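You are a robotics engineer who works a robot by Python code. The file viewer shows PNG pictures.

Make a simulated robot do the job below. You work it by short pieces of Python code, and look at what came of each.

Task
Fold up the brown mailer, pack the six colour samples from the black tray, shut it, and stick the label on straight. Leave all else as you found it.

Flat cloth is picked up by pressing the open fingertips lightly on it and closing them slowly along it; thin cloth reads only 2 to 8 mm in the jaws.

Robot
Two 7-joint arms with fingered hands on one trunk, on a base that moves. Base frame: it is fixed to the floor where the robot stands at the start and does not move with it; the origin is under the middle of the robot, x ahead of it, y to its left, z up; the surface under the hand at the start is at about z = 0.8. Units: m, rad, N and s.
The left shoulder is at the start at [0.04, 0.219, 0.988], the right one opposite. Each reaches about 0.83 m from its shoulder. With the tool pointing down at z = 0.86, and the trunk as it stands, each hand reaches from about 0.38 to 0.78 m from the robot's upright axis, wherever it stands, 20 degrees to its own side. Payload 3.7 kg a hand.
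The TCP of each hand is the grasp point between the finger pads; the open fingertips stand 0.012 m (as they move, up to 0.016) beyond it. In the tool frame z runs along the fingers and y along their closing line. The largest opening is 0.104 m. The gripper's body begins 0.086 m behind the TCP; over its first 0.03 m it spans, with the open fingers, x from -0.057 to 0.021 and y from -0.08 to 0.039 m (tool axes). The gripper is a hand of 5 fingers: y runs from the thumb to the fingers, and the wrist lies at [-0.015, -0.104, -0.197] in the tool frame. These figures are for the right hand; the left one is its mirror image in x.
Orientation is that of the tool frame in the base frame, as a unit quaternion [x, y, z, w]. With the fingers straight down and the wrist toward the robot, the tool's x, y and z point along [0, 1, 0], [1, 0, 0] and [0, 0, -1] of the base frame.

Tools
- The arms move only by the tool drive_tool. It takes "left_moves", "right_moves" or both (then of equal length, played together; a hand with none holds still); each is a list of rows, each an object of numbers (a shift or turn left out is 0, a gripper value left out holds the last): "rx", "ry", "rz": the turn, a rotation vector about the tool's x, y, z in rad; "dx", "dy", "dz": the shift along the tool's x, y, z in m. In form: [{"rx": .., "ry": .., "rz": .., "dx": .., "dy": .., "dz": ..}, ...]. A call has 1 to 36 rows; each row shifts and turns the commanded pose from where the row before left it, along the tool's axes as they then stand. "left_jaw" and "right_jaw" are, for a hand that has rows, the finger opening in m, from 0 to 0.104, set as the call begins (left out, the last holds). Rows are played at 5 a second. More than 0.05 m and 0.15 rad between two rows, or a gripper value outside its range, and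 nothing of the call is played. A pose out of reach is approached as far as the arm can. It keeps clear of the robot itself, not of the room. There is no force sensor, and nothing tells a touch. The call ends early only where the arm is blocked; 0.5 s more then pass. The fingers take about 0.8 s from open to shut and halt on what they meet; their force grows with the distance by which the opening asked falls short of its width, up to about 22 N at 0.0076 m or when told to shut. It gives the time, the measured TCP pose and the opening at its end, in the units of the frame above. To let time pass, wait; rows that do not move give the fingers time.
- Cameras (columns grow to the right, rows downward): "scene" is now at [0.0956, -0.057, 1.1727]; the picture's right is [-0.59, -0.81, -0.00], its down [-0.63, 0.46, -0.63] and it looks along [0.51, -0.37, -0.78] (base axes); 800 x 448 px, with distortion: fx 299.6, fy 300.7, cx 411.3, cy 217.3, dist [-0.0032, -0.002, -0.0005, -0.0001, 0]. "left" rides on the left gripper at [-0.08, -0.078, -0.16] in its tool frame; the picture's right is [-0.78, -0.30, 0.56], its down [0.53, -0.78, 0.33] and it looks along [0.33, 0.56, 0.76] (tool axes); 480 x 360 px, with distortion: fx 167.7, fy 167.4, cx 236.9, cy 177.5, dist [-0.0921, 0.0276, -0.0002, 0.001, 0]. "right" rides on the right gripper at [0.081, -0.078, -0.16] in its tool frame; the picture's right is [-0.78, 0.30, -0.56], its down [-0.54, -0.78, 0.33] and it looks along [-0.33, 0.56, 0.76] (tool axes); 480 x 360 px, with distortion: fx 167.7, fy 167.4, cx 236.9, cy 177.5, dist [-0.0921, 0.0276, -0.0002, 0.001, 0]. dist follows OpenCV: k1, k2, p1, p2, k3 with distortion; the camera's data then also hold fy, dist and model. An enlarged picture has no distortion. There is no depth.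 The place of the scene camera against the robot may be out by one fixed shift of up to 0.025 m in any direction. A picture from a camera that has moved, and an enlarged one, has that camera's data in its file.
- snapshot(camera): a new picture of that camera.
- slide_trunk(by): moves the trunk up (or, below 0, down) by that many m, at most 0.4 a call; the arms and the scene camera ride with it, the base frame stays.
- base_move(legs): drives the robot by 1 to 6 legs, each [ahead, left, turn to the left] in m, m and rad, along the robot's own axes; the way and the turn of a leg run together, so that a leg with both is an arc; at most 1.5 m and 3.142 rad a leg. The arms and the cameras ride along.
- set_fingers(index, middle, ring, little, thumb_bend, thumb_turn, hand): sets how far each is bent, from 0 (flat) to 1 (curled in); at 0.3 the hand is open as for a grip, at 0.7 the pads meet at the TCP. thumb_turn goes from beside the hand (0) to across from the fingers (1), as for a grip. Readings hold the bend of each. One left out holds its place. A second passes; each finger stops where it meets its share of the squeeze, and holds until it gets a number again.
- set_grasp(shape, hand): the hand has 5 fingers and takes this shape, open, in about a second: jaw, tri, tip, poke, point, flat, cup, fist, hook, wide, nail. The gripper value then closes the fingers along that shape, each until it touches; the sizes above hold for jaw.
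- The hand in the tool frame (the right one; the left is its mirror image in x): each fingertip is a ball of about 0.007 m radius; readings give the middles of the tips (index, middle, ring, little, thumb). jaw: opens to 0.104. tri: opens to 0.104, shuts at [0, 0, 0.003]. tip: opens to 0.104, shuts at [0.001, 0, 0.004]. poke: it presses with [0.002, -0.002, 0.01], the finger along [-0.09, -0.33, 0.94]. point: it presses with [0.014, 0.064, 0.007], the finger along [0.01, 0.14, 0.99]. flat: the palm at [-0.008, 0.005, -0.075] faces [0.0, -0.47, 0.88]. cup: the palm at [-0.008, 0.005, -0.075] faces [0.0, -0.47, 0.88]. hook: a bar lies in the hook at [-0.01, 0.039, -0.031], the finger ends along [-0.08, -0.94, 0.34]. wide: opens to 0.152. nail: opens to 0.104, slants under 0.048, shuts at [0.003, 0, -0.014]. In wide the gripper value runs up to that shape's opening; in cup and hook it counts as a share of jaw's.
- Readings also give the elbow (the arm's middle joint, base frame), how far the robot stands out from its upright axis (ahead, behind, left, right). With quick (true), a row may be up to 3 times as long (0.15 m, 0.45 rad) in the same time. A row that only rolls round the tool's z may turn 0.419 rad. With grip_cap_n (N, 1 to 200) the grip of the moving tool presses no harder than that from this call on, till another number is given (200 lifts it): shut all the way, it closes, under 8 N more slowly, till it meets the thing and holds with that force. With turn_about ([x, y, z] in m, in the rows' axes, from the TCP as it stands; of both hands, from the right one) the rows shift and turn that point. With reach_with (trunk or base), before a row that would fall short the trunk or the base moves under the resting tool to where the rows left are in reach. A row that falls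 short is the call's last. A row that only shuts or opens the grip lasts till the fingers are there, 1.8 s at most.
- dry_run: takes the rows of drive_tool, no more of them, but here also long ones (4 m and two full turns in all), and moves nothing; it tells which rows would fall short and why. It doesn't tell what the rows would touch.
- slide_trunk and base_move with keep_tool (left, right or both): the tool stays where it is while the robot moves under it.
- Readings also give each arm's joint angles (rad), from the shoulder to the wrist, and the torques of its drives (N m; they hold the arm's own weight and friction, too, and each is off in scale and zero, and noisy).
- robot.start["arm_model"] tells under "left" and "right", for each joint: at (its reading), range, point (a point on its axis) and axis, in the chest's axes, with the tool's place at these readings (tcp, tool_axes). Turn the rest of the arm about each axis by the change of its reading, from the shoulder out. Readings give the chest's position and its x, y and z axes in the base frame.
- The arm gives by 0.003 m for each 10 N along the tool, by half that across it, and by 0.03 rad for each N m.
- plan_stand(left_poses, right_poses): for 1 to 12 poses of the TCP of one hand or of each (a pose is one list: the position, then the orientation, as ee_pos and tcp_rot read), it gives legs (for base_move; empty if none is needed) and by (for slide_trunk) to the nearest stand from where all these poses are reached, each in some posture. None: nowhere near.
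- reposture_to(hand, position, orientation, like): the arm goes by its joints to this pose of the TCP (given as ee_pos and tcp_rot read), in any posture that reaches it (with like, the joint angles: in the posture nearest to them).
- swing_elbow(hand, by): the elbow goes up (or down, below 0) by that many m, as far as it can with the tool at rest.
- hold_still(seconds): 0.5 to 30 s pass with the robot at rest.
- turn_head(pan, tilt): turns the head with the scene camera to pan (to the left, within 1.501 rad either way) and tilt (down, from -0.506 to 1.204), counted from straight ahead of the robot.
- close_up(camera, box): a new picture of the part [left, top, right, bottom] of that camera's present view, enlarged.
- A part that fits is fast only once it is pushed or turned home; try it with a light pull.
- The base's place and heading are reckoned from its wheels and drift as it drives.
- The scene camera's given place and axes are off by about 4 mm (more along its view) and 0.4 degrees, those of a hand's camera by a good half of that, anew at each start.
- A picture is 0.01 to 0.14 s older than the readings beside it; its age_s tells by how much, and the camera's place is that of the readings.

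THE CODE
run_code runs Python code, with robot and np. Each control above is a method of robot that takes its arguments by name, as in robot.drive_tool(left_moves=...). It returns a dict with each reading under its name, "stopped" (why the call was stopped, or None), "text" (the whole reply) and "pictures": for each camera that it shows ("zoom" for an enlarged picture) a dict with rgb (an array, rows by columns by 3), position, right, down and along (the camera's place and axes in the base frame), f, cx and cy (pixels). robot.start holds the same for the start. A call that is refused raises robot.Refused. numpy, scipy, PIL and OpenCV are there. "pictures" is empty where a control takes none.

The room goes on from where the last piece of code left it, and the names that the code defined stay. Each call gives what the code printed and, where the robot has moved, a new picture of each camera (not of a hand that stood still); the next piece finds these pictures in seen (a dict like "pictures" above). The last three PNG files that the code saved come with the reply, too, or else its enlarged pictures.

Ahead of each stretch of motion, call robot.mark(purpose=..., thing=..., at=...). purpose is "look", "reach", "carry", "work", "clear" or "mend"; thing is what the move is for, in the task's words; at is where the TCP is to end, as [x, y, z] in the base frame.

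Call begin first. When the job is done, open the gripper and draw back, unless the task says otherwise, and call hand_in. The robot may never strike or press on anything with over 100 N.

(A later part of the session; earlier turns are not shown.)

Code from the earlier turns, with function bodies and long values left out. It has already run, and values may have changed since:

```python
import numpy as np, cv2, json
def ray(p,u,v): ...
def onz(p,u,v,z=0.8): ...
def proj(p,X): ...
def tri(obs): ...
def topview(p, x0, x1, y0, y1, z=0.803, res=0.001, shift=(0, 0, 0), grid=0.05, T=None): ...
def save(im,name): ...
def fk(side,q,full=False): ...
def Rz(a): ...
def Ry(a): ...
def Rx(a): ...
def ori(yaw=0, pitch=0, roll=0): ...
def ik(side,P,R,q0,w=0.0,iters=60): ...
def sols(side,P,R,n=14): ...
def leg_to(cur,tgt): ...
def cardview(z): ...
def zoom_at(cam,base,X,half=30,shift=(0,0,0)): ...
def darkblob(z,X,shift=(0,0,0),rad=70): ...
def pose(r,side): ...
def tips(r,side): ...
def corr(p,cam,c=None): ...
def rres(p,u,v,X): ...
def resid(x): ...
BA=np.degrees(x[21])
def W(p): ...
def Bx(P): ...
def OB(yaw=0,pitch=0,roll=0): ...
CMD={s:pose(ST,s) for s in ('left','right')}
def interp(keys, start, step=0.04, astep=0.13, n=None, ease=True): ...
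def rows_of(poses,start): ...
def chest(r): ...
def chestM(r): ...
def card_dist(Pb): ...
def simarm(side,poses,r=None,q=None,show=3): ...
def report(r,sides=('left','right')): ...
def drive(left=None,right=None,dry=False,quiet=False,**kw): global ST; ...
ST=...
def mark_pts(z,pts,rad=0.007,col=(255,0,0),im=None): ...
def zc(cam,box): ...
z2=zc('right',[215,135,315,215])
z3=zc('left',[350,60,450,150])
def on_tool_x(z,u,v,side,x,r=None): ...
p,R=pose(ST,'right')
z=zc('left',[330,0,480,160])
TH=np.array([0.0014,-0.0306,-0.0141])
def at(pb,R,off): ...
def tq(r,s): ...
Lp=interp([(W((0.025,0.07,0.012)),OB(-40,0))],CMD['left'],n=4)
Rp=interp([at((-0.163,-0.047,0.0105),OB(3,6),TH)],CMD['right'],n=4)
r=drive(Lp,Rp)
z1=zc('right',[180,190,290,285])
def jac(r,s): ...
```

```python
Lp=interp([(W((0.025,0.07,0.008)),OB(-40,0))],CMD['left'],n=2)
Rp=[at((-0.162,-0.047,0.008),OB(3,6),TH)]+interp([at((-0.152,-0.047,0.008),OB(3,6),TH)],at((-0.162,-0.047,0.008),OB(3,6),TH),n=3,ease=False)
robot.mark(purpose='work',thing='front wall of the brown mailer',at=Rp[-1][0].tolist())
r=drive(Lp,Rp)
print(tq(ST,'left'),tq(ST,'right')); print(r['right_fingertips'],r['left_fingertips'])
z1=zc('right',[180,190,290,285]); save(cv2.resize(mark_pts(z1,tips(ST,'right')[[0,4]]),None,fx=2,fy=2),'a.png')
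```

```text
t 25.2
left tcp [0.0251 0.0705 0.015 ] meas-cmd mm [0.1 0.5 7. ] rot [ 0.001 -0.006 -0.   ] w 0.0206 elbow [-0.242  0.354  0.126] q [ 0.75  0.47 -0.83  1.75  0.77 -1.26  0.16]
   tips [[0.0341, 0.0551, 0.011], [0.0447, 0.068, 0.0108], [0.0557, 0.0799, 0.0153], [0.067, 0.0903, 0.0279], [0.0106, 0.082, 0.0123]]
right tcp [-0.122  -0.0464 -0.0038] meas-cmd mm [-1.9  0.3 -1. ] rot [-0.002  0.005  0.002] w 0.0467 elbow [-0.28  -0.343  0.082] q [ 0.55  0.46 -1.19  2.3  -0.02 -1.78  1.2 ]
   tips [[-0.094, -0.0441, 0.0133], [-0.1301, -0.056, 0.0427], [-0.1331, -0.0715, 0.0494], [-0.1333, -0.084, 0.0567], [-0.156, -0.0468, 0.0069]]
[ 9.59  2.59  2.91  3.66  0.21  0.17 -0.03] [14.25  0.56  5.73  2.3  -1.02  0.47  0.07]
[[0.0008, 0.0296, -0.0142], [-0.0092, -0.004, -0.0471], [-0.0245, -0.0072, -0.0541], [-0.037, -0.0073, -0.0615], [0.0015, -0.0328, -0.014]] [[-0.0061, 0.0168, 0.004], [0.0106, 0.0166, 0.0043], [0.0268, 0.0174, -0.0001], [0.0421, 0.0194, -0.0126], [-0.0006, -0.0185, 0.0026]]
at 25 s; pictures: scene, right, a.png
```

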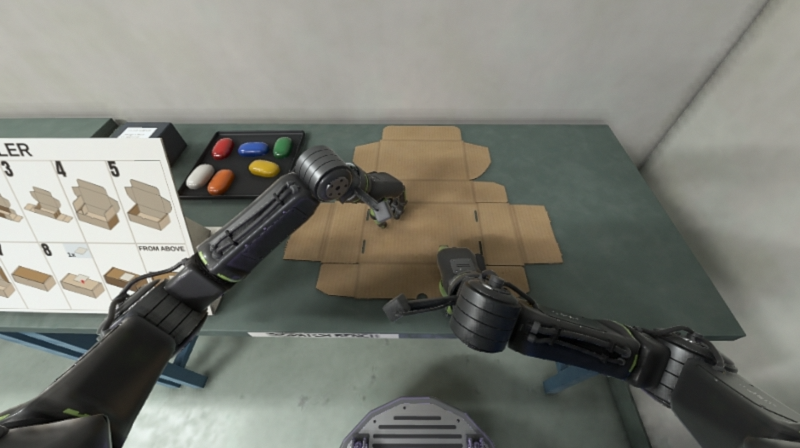

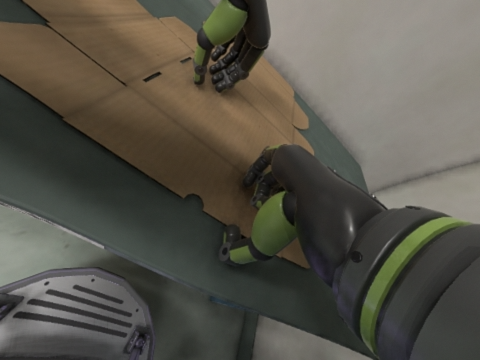

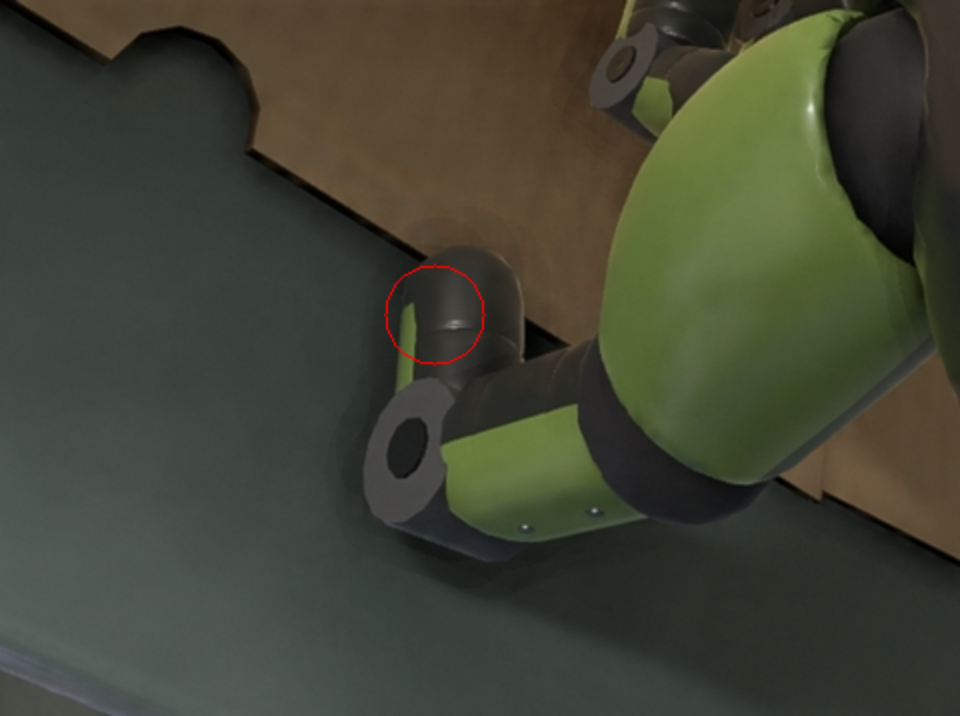

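```python
def force(r,s,t0):
    J=jac(r,s); d=np.array(r[s+'_joint torques'])-t0
    return np.linalg.lstsq(J.T[:4],d[:4],rcond=None)[0].round(1)
TR0=np.array([11.88,0.45,3.94,3.27,-0.7,0.22,0.04])
Rp=[at((-0.158,-0.047,0.007),OB(3,6),TH),at((-0.160,-0.047,0.004),OB(3,6),TH),at((-0.160,-0.047,0.002),OB(3,6),TH)]
robot.mark(purpose='mend',thing='front wall of the brown mailer',at=Rp[-1][0].tolist())
r=drive(None,Rp)
print(tq(ST,'right'),force(r,'right',TR0)); print(r['right_fingertips'])
z1=zc('right',[180,190,290,285]); save(cv2.resize(mark_pts(z1,tips(ST,'right')[[0,4]]),None,fx=2,fy=2),'a.png')
```

```text
t 26.1
right tcp [-0.1252 -0.045  -0.0051] meas-cmd mm [2.9 1.8 3.7] rot [ 0.003  0.004 -0.001] w 0.0447 elbow [-0.28  -0.341  0.08 ] q [ 0.53  0.46 -1.2   2.31 -0.04 -1.78  1.21]
   tips [[-0.0972, -0.0428, 0.012], [-0.1334, -0.0548, 0.0413], [-0.1365, -0.0703, 0.0479], [-0.1367, -0.0828, 0.0552], [-0.1557, -0.0462, 0.0068]]
[ 8.28  1.27  1.82  1.3   0.29 -0.3  -0.11] [-1.7  0.5 -8.8]
[[0.0008, 0.0296, -0.0142], [-0.0092, -0.004, -0.0471], [-0.0245, -0.0072, -0.0541], [-0.037, -0.0073, -0.0615], [0.0004, -0.0292, -0.0149]]
at 26 s; pictures: scene, right, a.png
```

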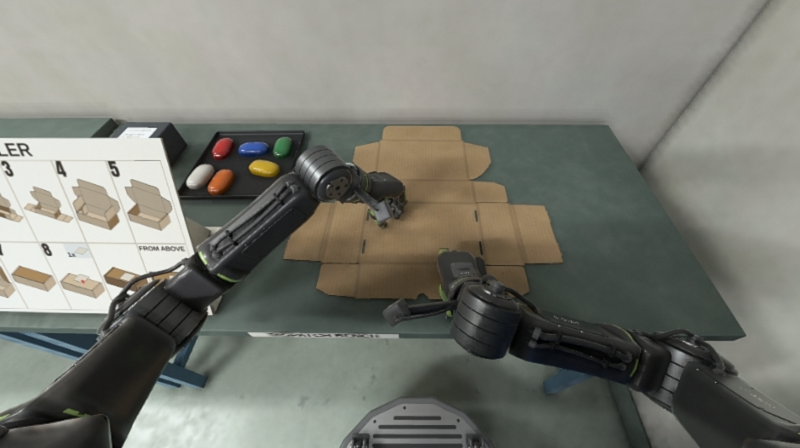

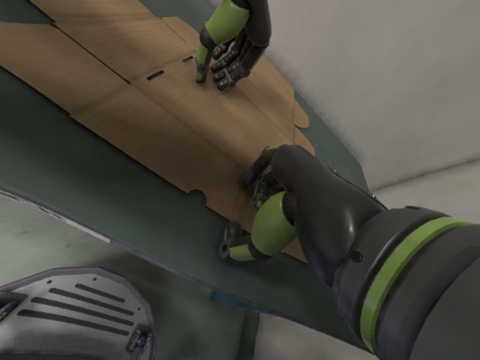

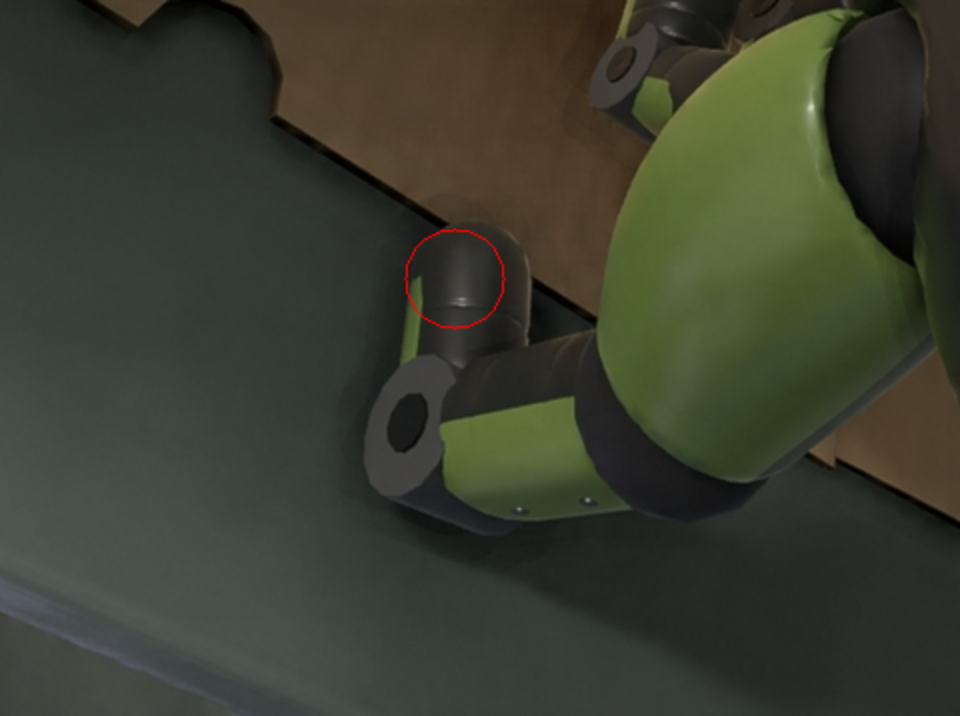

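```python
R0=OB(3,6)
Rp=[at(p,R0,TH) for p in [(-0.157,-0.047,0.005),(-0.154,-0.047,0.005),(-0.151,-0.047,0.005),(-0.1505,-0.047,0.006),(-0.1505,-0.047,0.010),(-0.1505,-0.047,0.015),(-0.150,-0.047,0.020)]]
robot.mark(purpose='work',thing='front wall of the brown mailer',at=Rp[-1][0].tolist())
r=drive(None,Rp)
print(tq(ST,'right'),force(r,'right',TR0)); print(r['right_fingertips'])
z1=zc('right',[150,150,310,285]); save(cv2.resize(mark_pts(z1,tips(ST,'right')[[0,4]]),None,fx=2,fy=2),'a.png')
z2=zc('scene',[280,190,480,320]); save(z2['rgb'],'b.png')
```

```text
t 27.7
right tcp [-0.1169 -0.0463  0.0091] meas-cmd mm [ 1.1  0.4 -0.1] rot [-0.001  0.003 -0.001] w 0.0454 elbow [-0.27  -0.337  0.08 ] q [ 0.56  0.44 -1.17  2.31  0.   -1.81  1.18]
   tips [[-0.089, -0.0441, 0.0262], [-0.1252, -0.0559, 0.0556], [-0.1283, -0.0714, 0.0622], [-0.1285, -0.0839, 0.0696], [-0.1481, -0.047, 0.0212]]
[13.1  -0.63  4.45  2.94 -0.58  0.15  0.02] [ 4.3  3.7 -0.8]
[[0.0008, 0.0296, -0.0142], [-0.0092, -0.004, -0.0471], [-0.0245, -0.0072, -0.0541], [-0.037, -0.0073, -0.0615], [0.0009, -0.0298, -0.0152]]
at 28 s; pictures: scene, right, a.png, b.png
```

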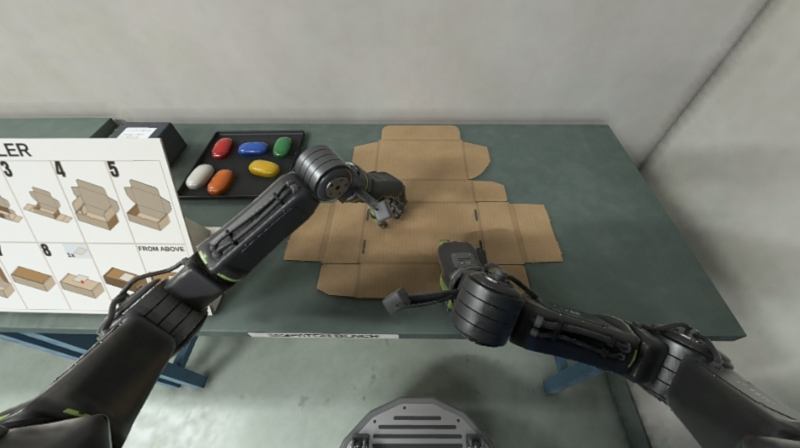

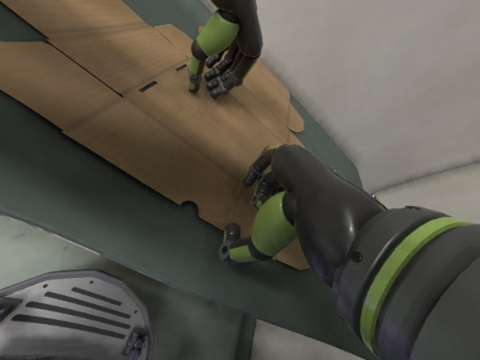

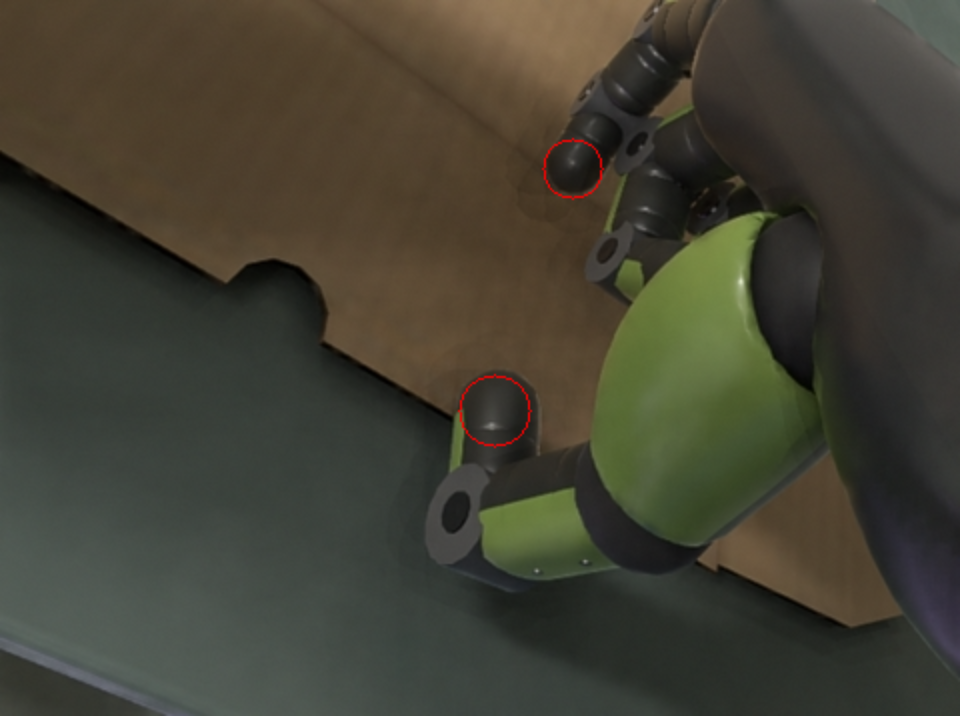

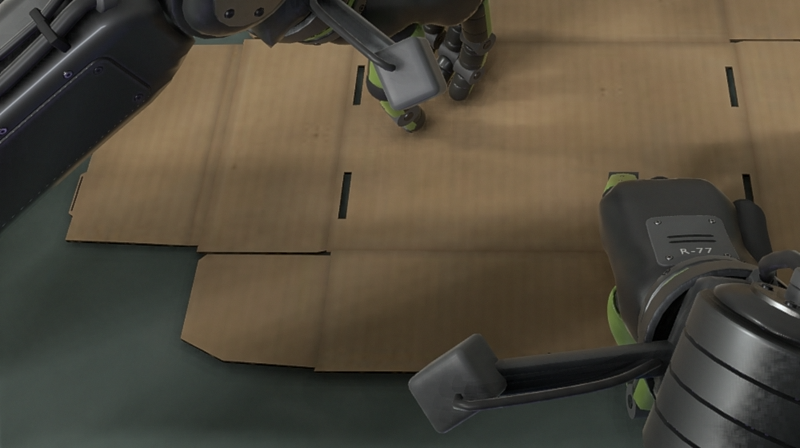

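```python
def snap(cam): return corr(robot.snapshot(camera=cam)['pictures'][cam],cam)
Rr=snap('right'); Ll=snap('left'); Ss=snap('scene')
print('notch corners on z=.003', Bx(onz(z1,227/2,283/2,0.803)),Bx(onz(z1,323/2,343/2,0.803)))
print('front left corner scene',Bx(onz(z2,314,371,0.803)),Bx(onz(z2,181,338,0.803)))
z3=zc('right',[10,60,170,200]); z4=zc('left',[330,20,480,260])
save(cv2.resize(np.hstack([z3['rgb'],z4['rgb']]),None,fx=1.7,fy=1.7),'a.png')
save(topview(Rr,-0.22,0.12,-0.22,0.32,z=0.003,res=0.0005,T=W),'b.png')
save(topview(zc('scene',[270,160,570,320]),-0.22,0.12,-0.22,0.32,z=0.003,res=0.0005,T=W),'c.png')
```

```text
notch corners on z=.003 [-0.1459  0.0064  0.003 ] [-0.1462 -0.0158  0.003 ]
front left corner scene [-0.1499  0.1213  0.003 ] [-0.1329  0.1954  0.003 ]
at 28 s; pictures: a.png, b.png, c.png
```

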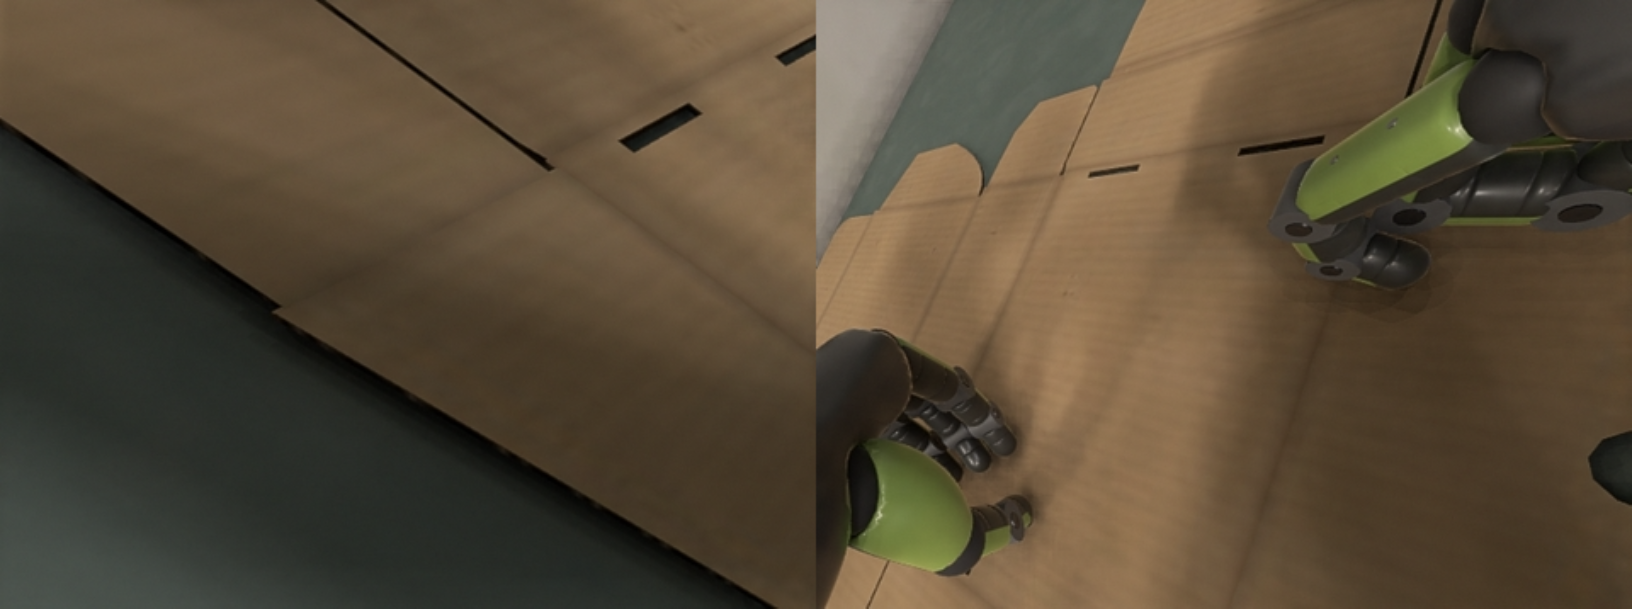

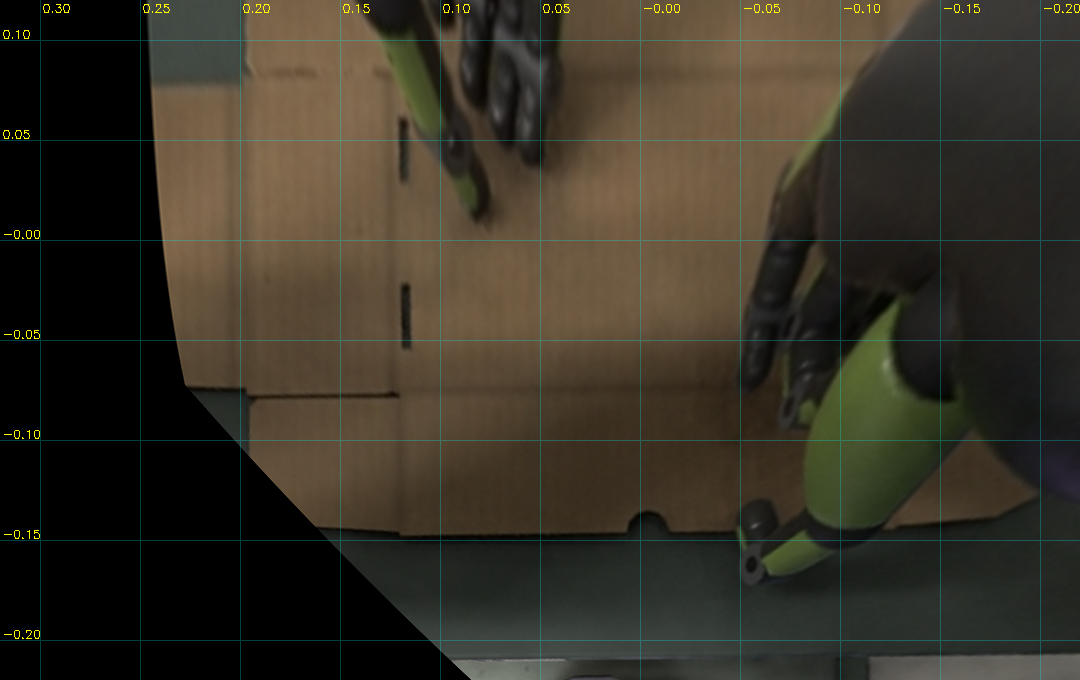

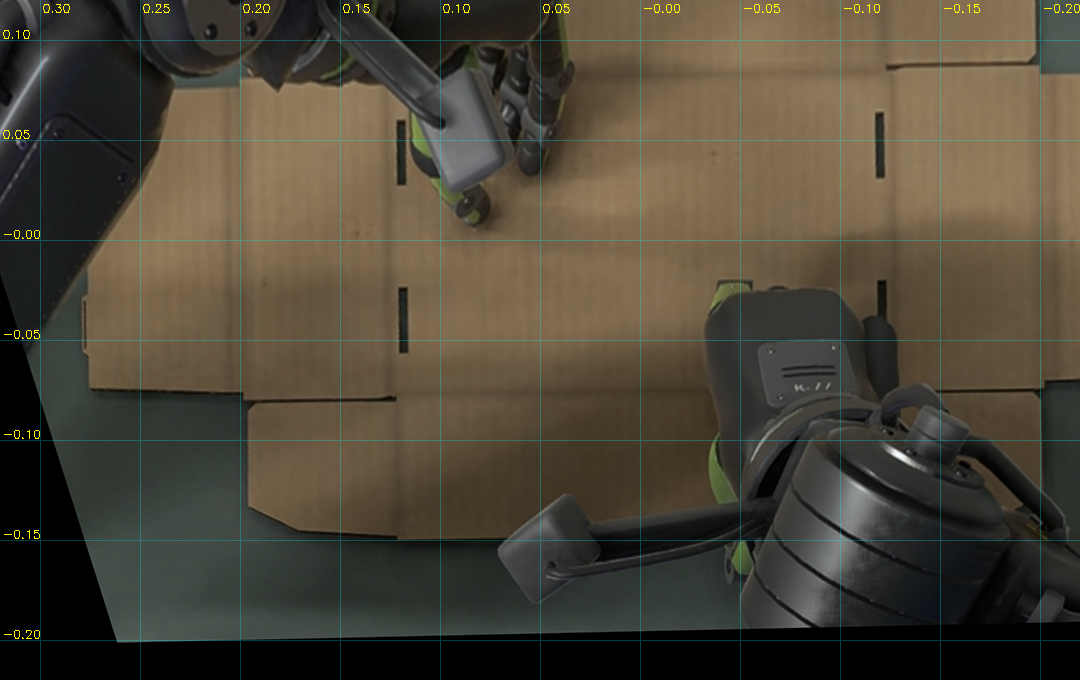

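```python
za=zc('right',[160,45,240,105]); zb=zc('scene',[330,185,464,260]); zc_=zc('left',[195,185,275,260])
TL=tips(ST,'left')
save(cv2.resize(mark_pts(za,TL),None,fx=3,fy=3,interpolation=cv2.INTER_CUBIC),'a.png')
save(cv2.resize(mark_pts(zb,TL)[:330,180:560],None,fx=3,fy=3,interpolation=cv2.INTER_CUBIC),'b.png')
save(cv2.resize(mark_pts(zc_,TL),None,fx=2.5,fy=2.5,interpolation=cv2.INTER_CUBIC),'c.png')
```

```text
at 28 s; pictures: a.png, b.png, c.png
```

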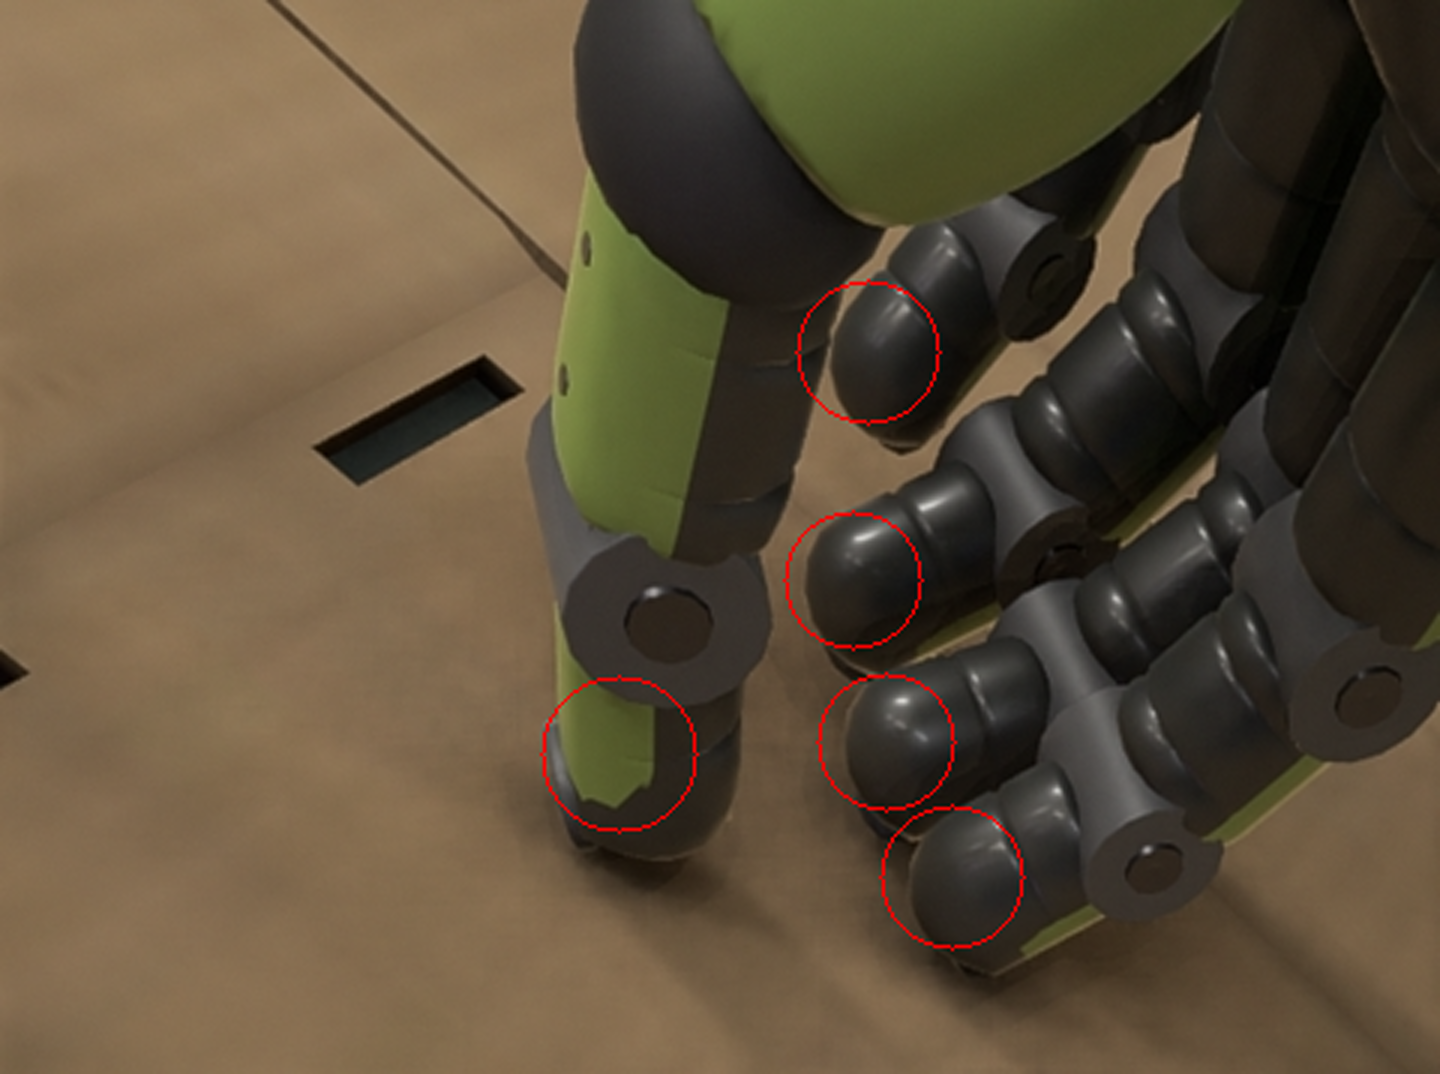

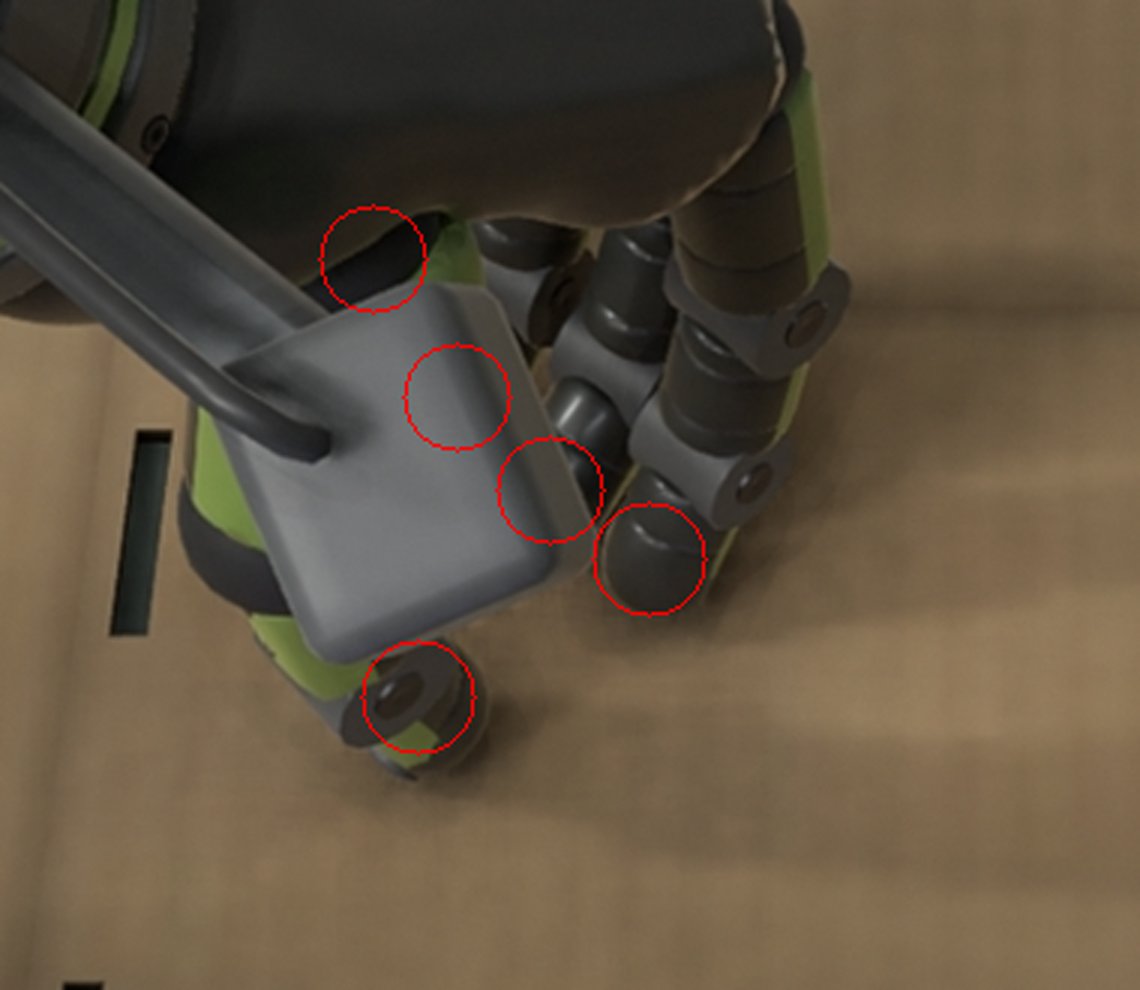

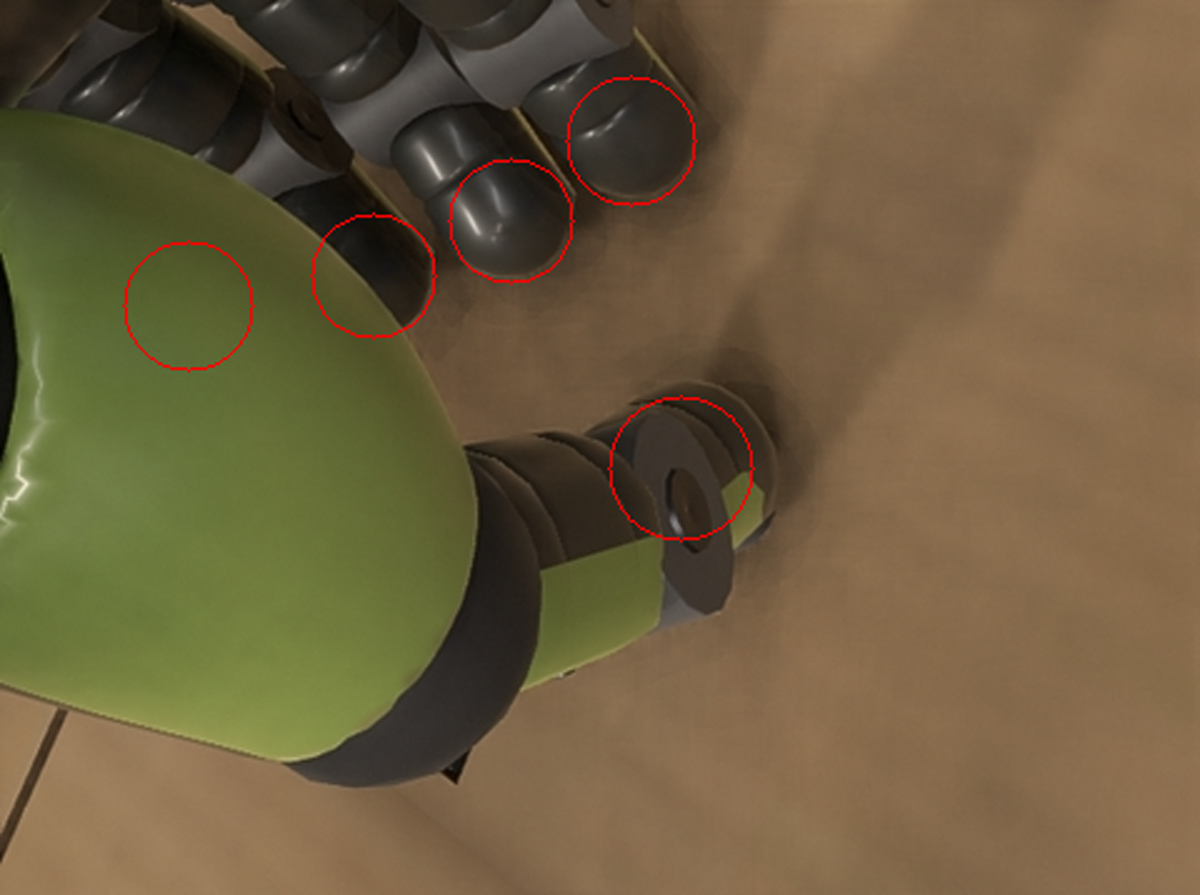

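```python
pL,RL=pose(ST,'left')
def tl(obs):
    X,e=tri(obs); return (RL.T@(X-pL)).round(4),e
print('thumb IP axle',tl([(za,668/3,624/3),(zb,398/3+180,695/3),(zc_,685/2.5,510/2.5)]))
print('thumb green tip corner',tl([(za,613/3,805/3),(zb,420/3+180,765/3),(zc_,762/2.5,490/2.5)]))
print('thumb nail tip',tl([(za,593/3,850/3),(zb,414/3+180,779/3),(zc_,772/2.5,520/2.5)]))
print('index DIP',tl([(za,1153/3,868/3),(zb,754/3+180,484/3),(zc_,601/2.5,-3/2.5)]))
print('index PIP',tl([(za,1368/3,695/3),(zb,805/3+180,324/3)]))
print('index ball',tl([(za,968/3,885/3),(zb,652/3+180,555/3),(zc_,632/2.5,138/2.5)]))
print('index nail',tl([(za,990/3,976/3),(zc_,697/2.5,108/2.5)]))
print(ST['left_fingertips'])
z1=zc('right',[195,205,275,275]); save(cv2.resize(mark_pts(z1,tips(ST,'right')[[4]]),None,fx=2.5,fy=2.5,interpolation=cv2.INTER_CUBIC),'a.png')
z1b=zc('scene',[400,280,534,355]); save(z1b['rgb'],'b.png')
```

```text
thumb IP axle (array([-0.011 , -0.0279, -0.018 ]), [0.0014, 0.0007, 0.0007])
thumb green tip corner (array([-0.0085, -0.0234,  0.0018]), [0.0015, 0.0014, 0.0004])
thumb nail tip (array([-0.0063, -0.0231,  0.0078]), [0.0027, 0.001, 0.0017])
index DIP (array([-0.0163,  0.0253, -0.0106]), [0.0015, 0.0001, 0.0014])
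index PIP (array([-0.0193,  0.033 , -0.0354]), [0.0008, 0.0008])
index ball (array([-0.0068,  0.0172,  0.0036]), [0.0009, 0.0004, 0.0005])
index nail (array([-0.0137,  0.0187,  0.0076]), [0.0011, 0.0011])
[[-0.0061, 0.0168, 0.004], [0.0106, 0.0166, 0.0043], [0.0268, 0.0174, -0.0001], [0.0421, 0.0194, -0.0126], [0.0003, -0.0168, 0.004]]
at 28 s; pictures: a.png, b.png
```

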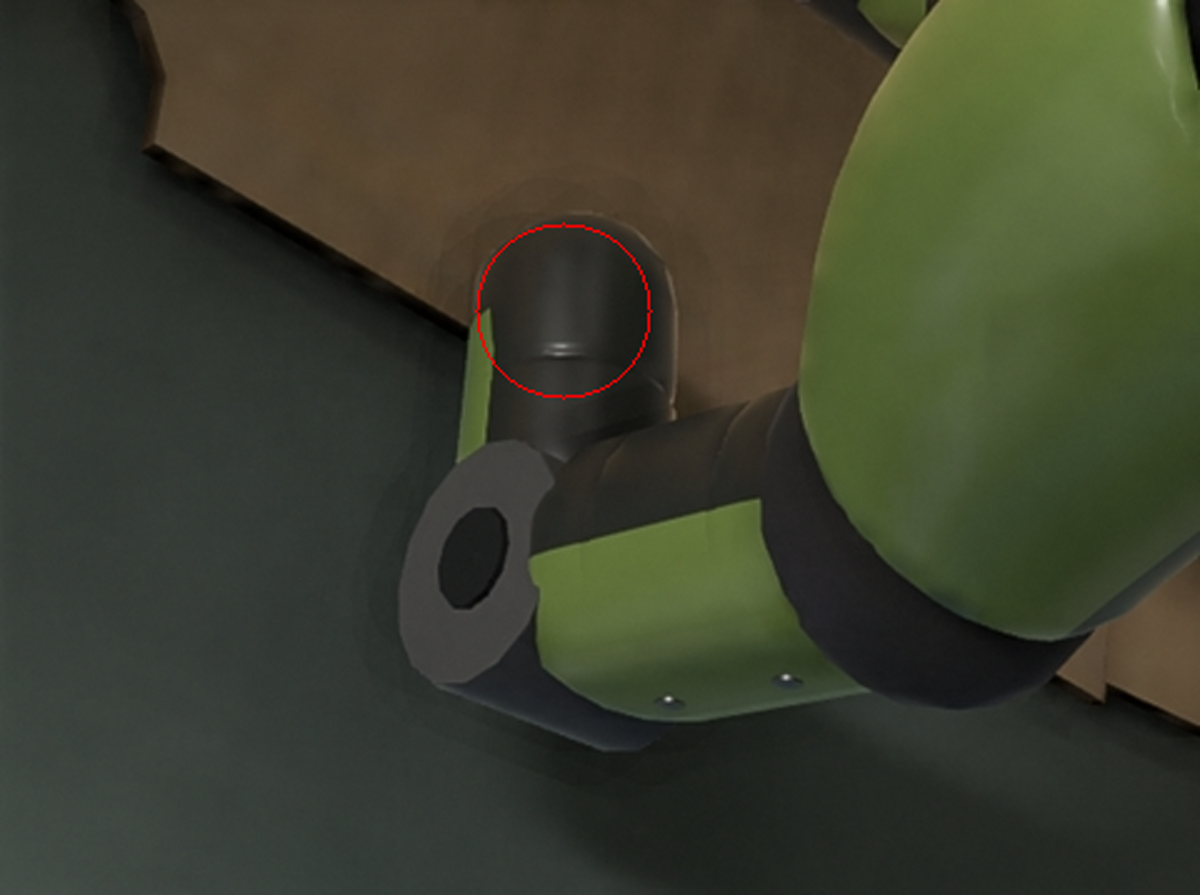

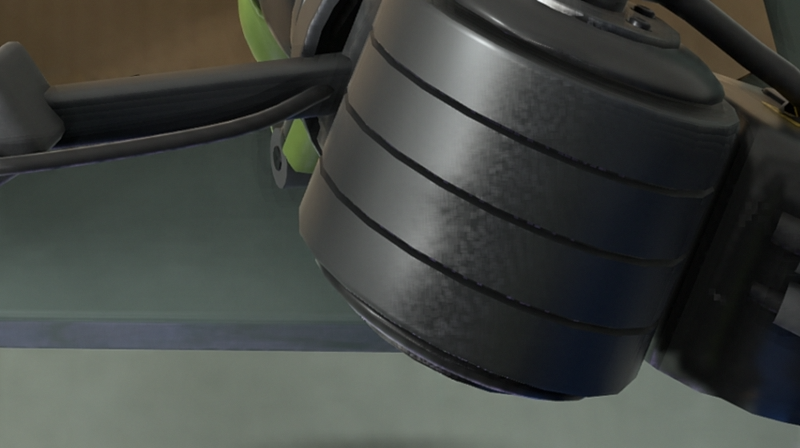

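```python
FT=np.array([-0.012,0.106,-0.02])
tests={'back0':((0.22,-0.17,0.008),ori(55,15),FT),'back1':((0.02,-0.15,0.13),ori(90,30),FT),'front':((-0.135,-0.07,-0.01),ori(20,25),TH),
'side0':((-0.062,-0.265,-0.01),ori(70,25),TH),'side1':((-0.02,-0.135,0.14),ori(90,20),TH),'pinch':((0,-0.12,0.03),ori(90,0),np.zeros(3)),'hold':((-0.03,-0.04,0.01),ori(20,0),np.zeros(3))}
def best(side,P,R):
    out=[]
    for q0 in ([0.6,0.5,-1.0,2.0,0.3,-1.5,0.8],[1.0,0.6,-1.0,1.2,1.5,-1.2,-0.8],[0.6,0.3,-0.3,1.2,1.0,-1.3,-0.3],[1.3,0.6,-1.5,1.2,1.2,-0.8,0.0]):
        q,e,m,pts=ik(side,P,R,q0); out.append((e>1e-3,-m,e,q,pts))
    return min(out,key=lambda a:a[:2] if not a[0] else (1,a[2]))
for D in (0.5,0.53,0.56):
  for zc_ in (1.128,):
    print('D',D)
    for nm,(p,R,off) in tests.items():
        P=np.array([p[0]+D,p[1],p[2]+0.8-zc_])-R@off; b=best('right',P,R)
        print('  ',nm,'err %.3f marg %.2f'%(b[2],-b[1]),b[3].round(2),b[4][3].round(2))
```

```text
D 0.5
   back0 err 0.000 marg 0.50 [ 0.95  0.33 -0.22  0.54  1.27 -1.17 -1.37] [ 0.3  -0.32 -0.16]
   back1 err 0.000 marg 0.53 [ 0.88  0.78 -0.78  1.06  2.21 -1.48 -1.55] [ 0.23 -0.43 -0.14]
   front err 0.000 marg 0.24 [ 0.63  0.77 -1.43  2.27 -0.3  -1.16  1.32] [ 0.18 -0.42 -0.19]
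   side0 err 0.000 marg 0.74 [ 0.41  1.02 -0.63  1.58  2.12 -0.92 -1.35] [ 0.12 -0.48 -0.15]
   side1 err 0.000 marg 0.74 [ 1.    0.72 -0.83  1.56  1.93 -1.27 -0.95] [ 0.26 -0.42 -0.12]
   pinch err 0.000 marg 0.91 [ 1.25  0.69 -1.4   1.43  1.87 -1.1  -0.99] [ 0.28 -0.4  -0.08]
   hold err 0.000 marg 0.58 [ 0.85  0.49 -1.12  1.93  0.51 -1.39  0.85] [ 0.26 -0.35 -0.18]
D 0.53
   back0 err 0.016 marg 0.30 [ 1.06  0.29 -0.29  0.33  1.31 -1.12 -1.46] [ 0.33 -0.29 -0.09]
   back1 err 0.000 marg 0.50 [ 1.07  0.73 -1.05  0.84  2.36 -1.49 -1.66] [ 0.26 -0.41 -0.11]
   front err 0.000 marg 0.32 [ 0.67  0.75 -1.39  2.19 -0.23 -1.1   1.3 ] [ 0.2  -0.42 -0.19]
   side0 err 0.000 marg 0.78 [ 0.5   0.93 -0.65  1.45  2.08 -0.99 -1.35] [ 0.15 -0.47 -0.16]
   side1 err 0.000 marg 0.69 [ 1.25  0.74 -1.19  1.41  2.17 -1.15 -1.11] [ 0.28 -0.42 -0.07]
   pinch err 0.000 marg 0.86 [ 1.26  0.61 -1.38  1.26  1.89 -1.15 -1.07] [ 0.3  -0.38 -0.08]
   hold err 0.000 marg 0.70 [ 1.2   0.54 -1.51  1.81  0.68 -1.16  1.05] [ 0.3  -0.36 -0.1 ]
D 0.56
   back0 err 0.037 marg 0.36 [ 1.05  0.29 -0.34  0.4   1.34 -1.06 -1.41] [ 0.33 -0.29 -0.1 ]
   back1 err 0.000 marg 0.40 [ 1.17  0.57 -1.05  0.52  2.31 -1.61 -1.75] [ 0.3  -0.37 -0.1 ]
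   front err 0.000 marg 0.41 [ 0.71  0.73 -1.36  2.11 -0.16 -1.03  1.27] [ 0.21 -0.41 -0.18]
   side0 err 0.000 marg 0.81 [ 0.6   0.85 -0.67  1.31  2.05 -1.05 -1.37] [ 0.18 -0.45 -0.17]
   side1 err 0.000 marg 0.69 [ 1.27  0.65 -1.17  1.23  2.17 -1.21 -1.17] [ 0.29 -0.39 -0.07]
   pinch err 0.000 marg 0.80 [ 1.28  0.52 -1.36  1.07  1.91 -1.2  -1.17] [ 0.31 -0.36 -0.08]
   hold err 0.000 marg 0.82 [ 1.22  0.5  -1.5   1.69  0.73 -1.1   0.98] [ 0.31 -0.35 -0.1 ]
at 28 s; pictures: none, as the robot has not moved
```

```python
Lp=interp([(W((0.02,0.068,0.03)),OB(-38,0)),(W((-0.030,0.045,0.028)),OB(-20,0))],(pose(ST,'left')[0]*[1,1,0]+[0,0,CMD['left'][0][2]],CMD['left'][1]),step=0.025)
Rp=interp([at((-0.13,-0.07,0.07),OB(10,6),TH),at((0.14,-0.26,0.09),OB(55,12),FT)],CMD['right'])
print(len(Lp),len(Rp)); simarm('right',Rp,show=4); simarm('left',Lp,show=4)
robot.mark(purpose='reach',thing='base of the brown mailer',at=Lp[-1][0].tolist())
r=drive(Lp,Rp,left_jaw=0.064)
r=robot.set_grasp(shape='flat',hand='right'); ST=r
print(r['left_fingertips'],r['right_fingertips']); report(r)
```

```text
5 11
right 0 err 0.0000 marg 0.17 elbow [-0.268 -0.347  0.094] card 0.420 [ 0.59  0.48 -1.12  2.34  0.08 -1.79  1.14]
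right 4 err 0.0001 marg 0.28 elbow [-0.312 -0.471  0.185] card 0.534 [ 0.62  0.98 -0.82  2.23  0.69 -1.12  0.65]
right 8 err 0.0000 marg 0.89 elbow [-0.319 -0.495  0.228] card 0.673 [ 0.75  1.11 -0.81  1.62  1.68 -0.84 -0.59]
right 10 err 0.0000 marg 0.94 elbow [-0.29  -0.477  0.22 ] card 0.703 [ 0.83  1.01 -0.76  1.27  1.88 -1.06 -1.02]
left 0 err 0.0001 marg 0.72 elbow [-0.24   0.351  0.127] card 0.109 [ 0.76  0.46 -0.83  1.76  0.76 -1.28  0.19]
left 4 err 0.0000 marg 0.45 elbow [-0.252  0.328  0.103] card 0.121 [ 0.67  0.39 -0.89  2.01  0.42 -1.55  0.67]
t 31.0
left tcp [-0.0282  0.0447  0.0292] meas-cmd mm [ 1.8 -0.3  1.2] rot [ 0.004 -0.002 -0.004] w 0.0653 elbow [-0.257  0.327  0.104] q [ 0.67  0.4  -0.87  2.02  0.42 -1.56  0.66]
   tips [[0.0069, 0.0255, 0.0253], [0.0124, 0.0411, 0.0259], [0.0178, 0.058, 0.0294], [0.0244, 0.0702, 0.0414], [-0.0656, 0.0578, 0.0272]]
right tcp [ 0.0734 -0.3352  0.0481] meas-cmd mm [ 0.3 -0.6 -0.3] rot [ 0.005 -0.001  0.002] w 0.0453 elbow [-0.29  -0.477  0.213] q [ 0.8   0.99 -0.7   1.28  1.83 -1.09 -1.  ]
   tips [[0.0876, -0.3135, 0.0683], [0.0731, -0.352, 0.0932], [0.083, -0.3645, 0.0994], [0.0923, -0.373, 0.1065], [0.0542, -0.3612, 0.0566]]
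[[-0.0059, 0.0396, 0.0039], [0.0107, 0.0393, 0.0034], [0.0284, 0.0386, -0.0001], [0.0422, 0.0405, -0.012], [-0.0007, -0.0396, 0.002]] [[0.0117, 0.0938, -0.0229], [-0.01, 0.0985, -0.0125], [-0.0338, 0.0887, -0.0152], [-0.0545, 0.069, -0.0292], [0.0484, 0.0526, -0.0458]]
left tcp [-0.0282  0.0448  0.0291] meas-cmd mm [ 1.8 -0.2  1.1] rot [ 0.001 -0.002 -0.003] w 0.0653 elbow [-0.257  0.327  0.104] q [ 0.67  0.4  -0.87  2.02  0.42 -1.56  0.66]
   tips [[0.0069, 0.0256, 0.0252], [0.0124, 0.0413, 0.0258], [0.0178, 0.0581, 0.0293], [0.0243, 0.0704, 0.0412], [-0.0656, 0.0578, 0.0271]]
right tcp [ 0.0733 -0.3351  0.048 ] meas-cmd mm [ 0.2 -0.5 -0.4] rot [ 0.005 -0.001  0.002] w 0.0959 elbow [-0.29  -0.477  0.213] q [ 0.8   0.99 -0.7   1.28  1.83 -1.09 -1.  ]
   tips [[0.1134, -0.2573, 0.0904], [0.1351, -0.2641, 0.0811], [0.1488, -0.2861, 0.0816], [0.1531, -0.3162, 0.0911], [0.0576, -0.2734, 0.1041]]
at 32 s; pictures: scene, right, left
```

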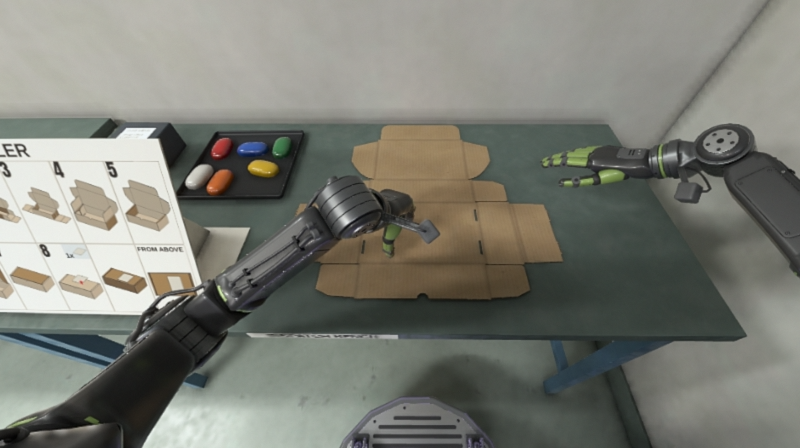

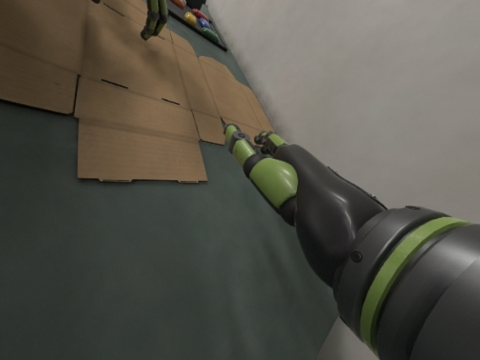

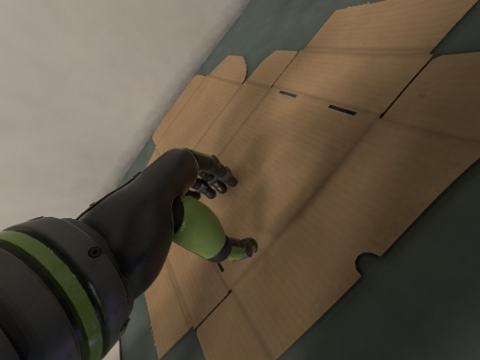

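```python
TL0=np.array(ST['left_joint torques'])
Lp=interp([(W((-0.031,0.045,0.0095)),OB(-20,0))],CMD['left'],n=3)
robot.mark(purpose='carry',thing='brown mailer',at=W((-0.031-0.168,0.045-0.10,0.012)).tolist())
r=drive(Lp,None); print(force(r,'left',TL0))
h=ST['robot x, y, heading']; d=Rz(BA)@np.array([-0.168,-0.10,0])
lg=leg_to(h,[h[0]+d[0],h[1]+d[1],h[2]]); print(lg)
def resync(r):
    for s in ('left','right'): CMD[s]=pose(r,s)
r=robot.base_move(legs=[lg]); ST=r; print(r['stopped'],r['robot x, y, heading']); 
for s in CMD: CMD[s]=(CMD[s][0]+d,CMD[s][1])
report(r); print(force(r,'left',TL0))
ZS=zc('scene',[230,90,590,340])
save(topview(ZS,-0.36,0.28,-0.42,0.22,z=0.003,res=0.0005,T=W),'a.png')
```

```text
t 33.0
left tcp [-0.0298  0.0449  0.0156] meas-cmd mm [ 1.2 -0.1  6.1] rot [-0.001 -0.006 -0.003] w 0.0649 elbow [-0.258  0.331  0.097] q [ 0.64  0.4  -0.89  2.01  0.39 -1.52  0.66]
   tips [[0.0053, 0.0257, 0.0119], [0.0108, 0.0413, 0.0124], [0.0162, 0.0582, 0.016], [0.0227, 0.0705, 0.0279], [-0.0687, 0.0594, 0.0121]]
[ 1.7 -1.7 -8.4]
[-0.16972983848053513, -0.09703495210166004, 0.0]
stopped in leg 1: the robot was blocked (the scanner: something stands in the base's way); the commanded pose is now the measured one [-0.1706, -0.1866, -0.117]
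left tcp [-0.1069 -0.0009  0.0166] meas-cmd mm [92.1 54.1  7.1] rot [ 0.003 -0.003 -0.003] w 0.0629 elbow [-0.336  0.282  0.097] q [ 0.64  0.4  -0.88  2.    0.4  -1.52  0.66]
   tips [[-0.0718, -0.0201, 0.0128], [-0.0663, -0.0044, 0.0133], [-0.0609, 0.0124, 0.0169], [-0.0544, 0.0247, 0.0288], [-0.1432, 0.0128, 0.0134]]
right tcp [-0.0017 -0.3818  0.0473] meas-cmd mm [93.2 52.8 -1.1] rot [ 0.005 -0.001  0.002] w 0.0959 elbow [-0.365 -0.524  0.21 ] q [ 0.8   0.99 -0.7   1.28  1.83 -1.09 -1.  ]
   tips [[0.0401, -0.3026, 0.0922], [0.0644, -0.3073, 0.0895], [0.0771, -0.3263, 0.0921], [0.0801, -0.3591, 0.0982], [-0.0083, -0.322, 0.1059]]
[-1.9  1.3  0. ]
at 38 s; pictures: scene, right, left, a.png
```

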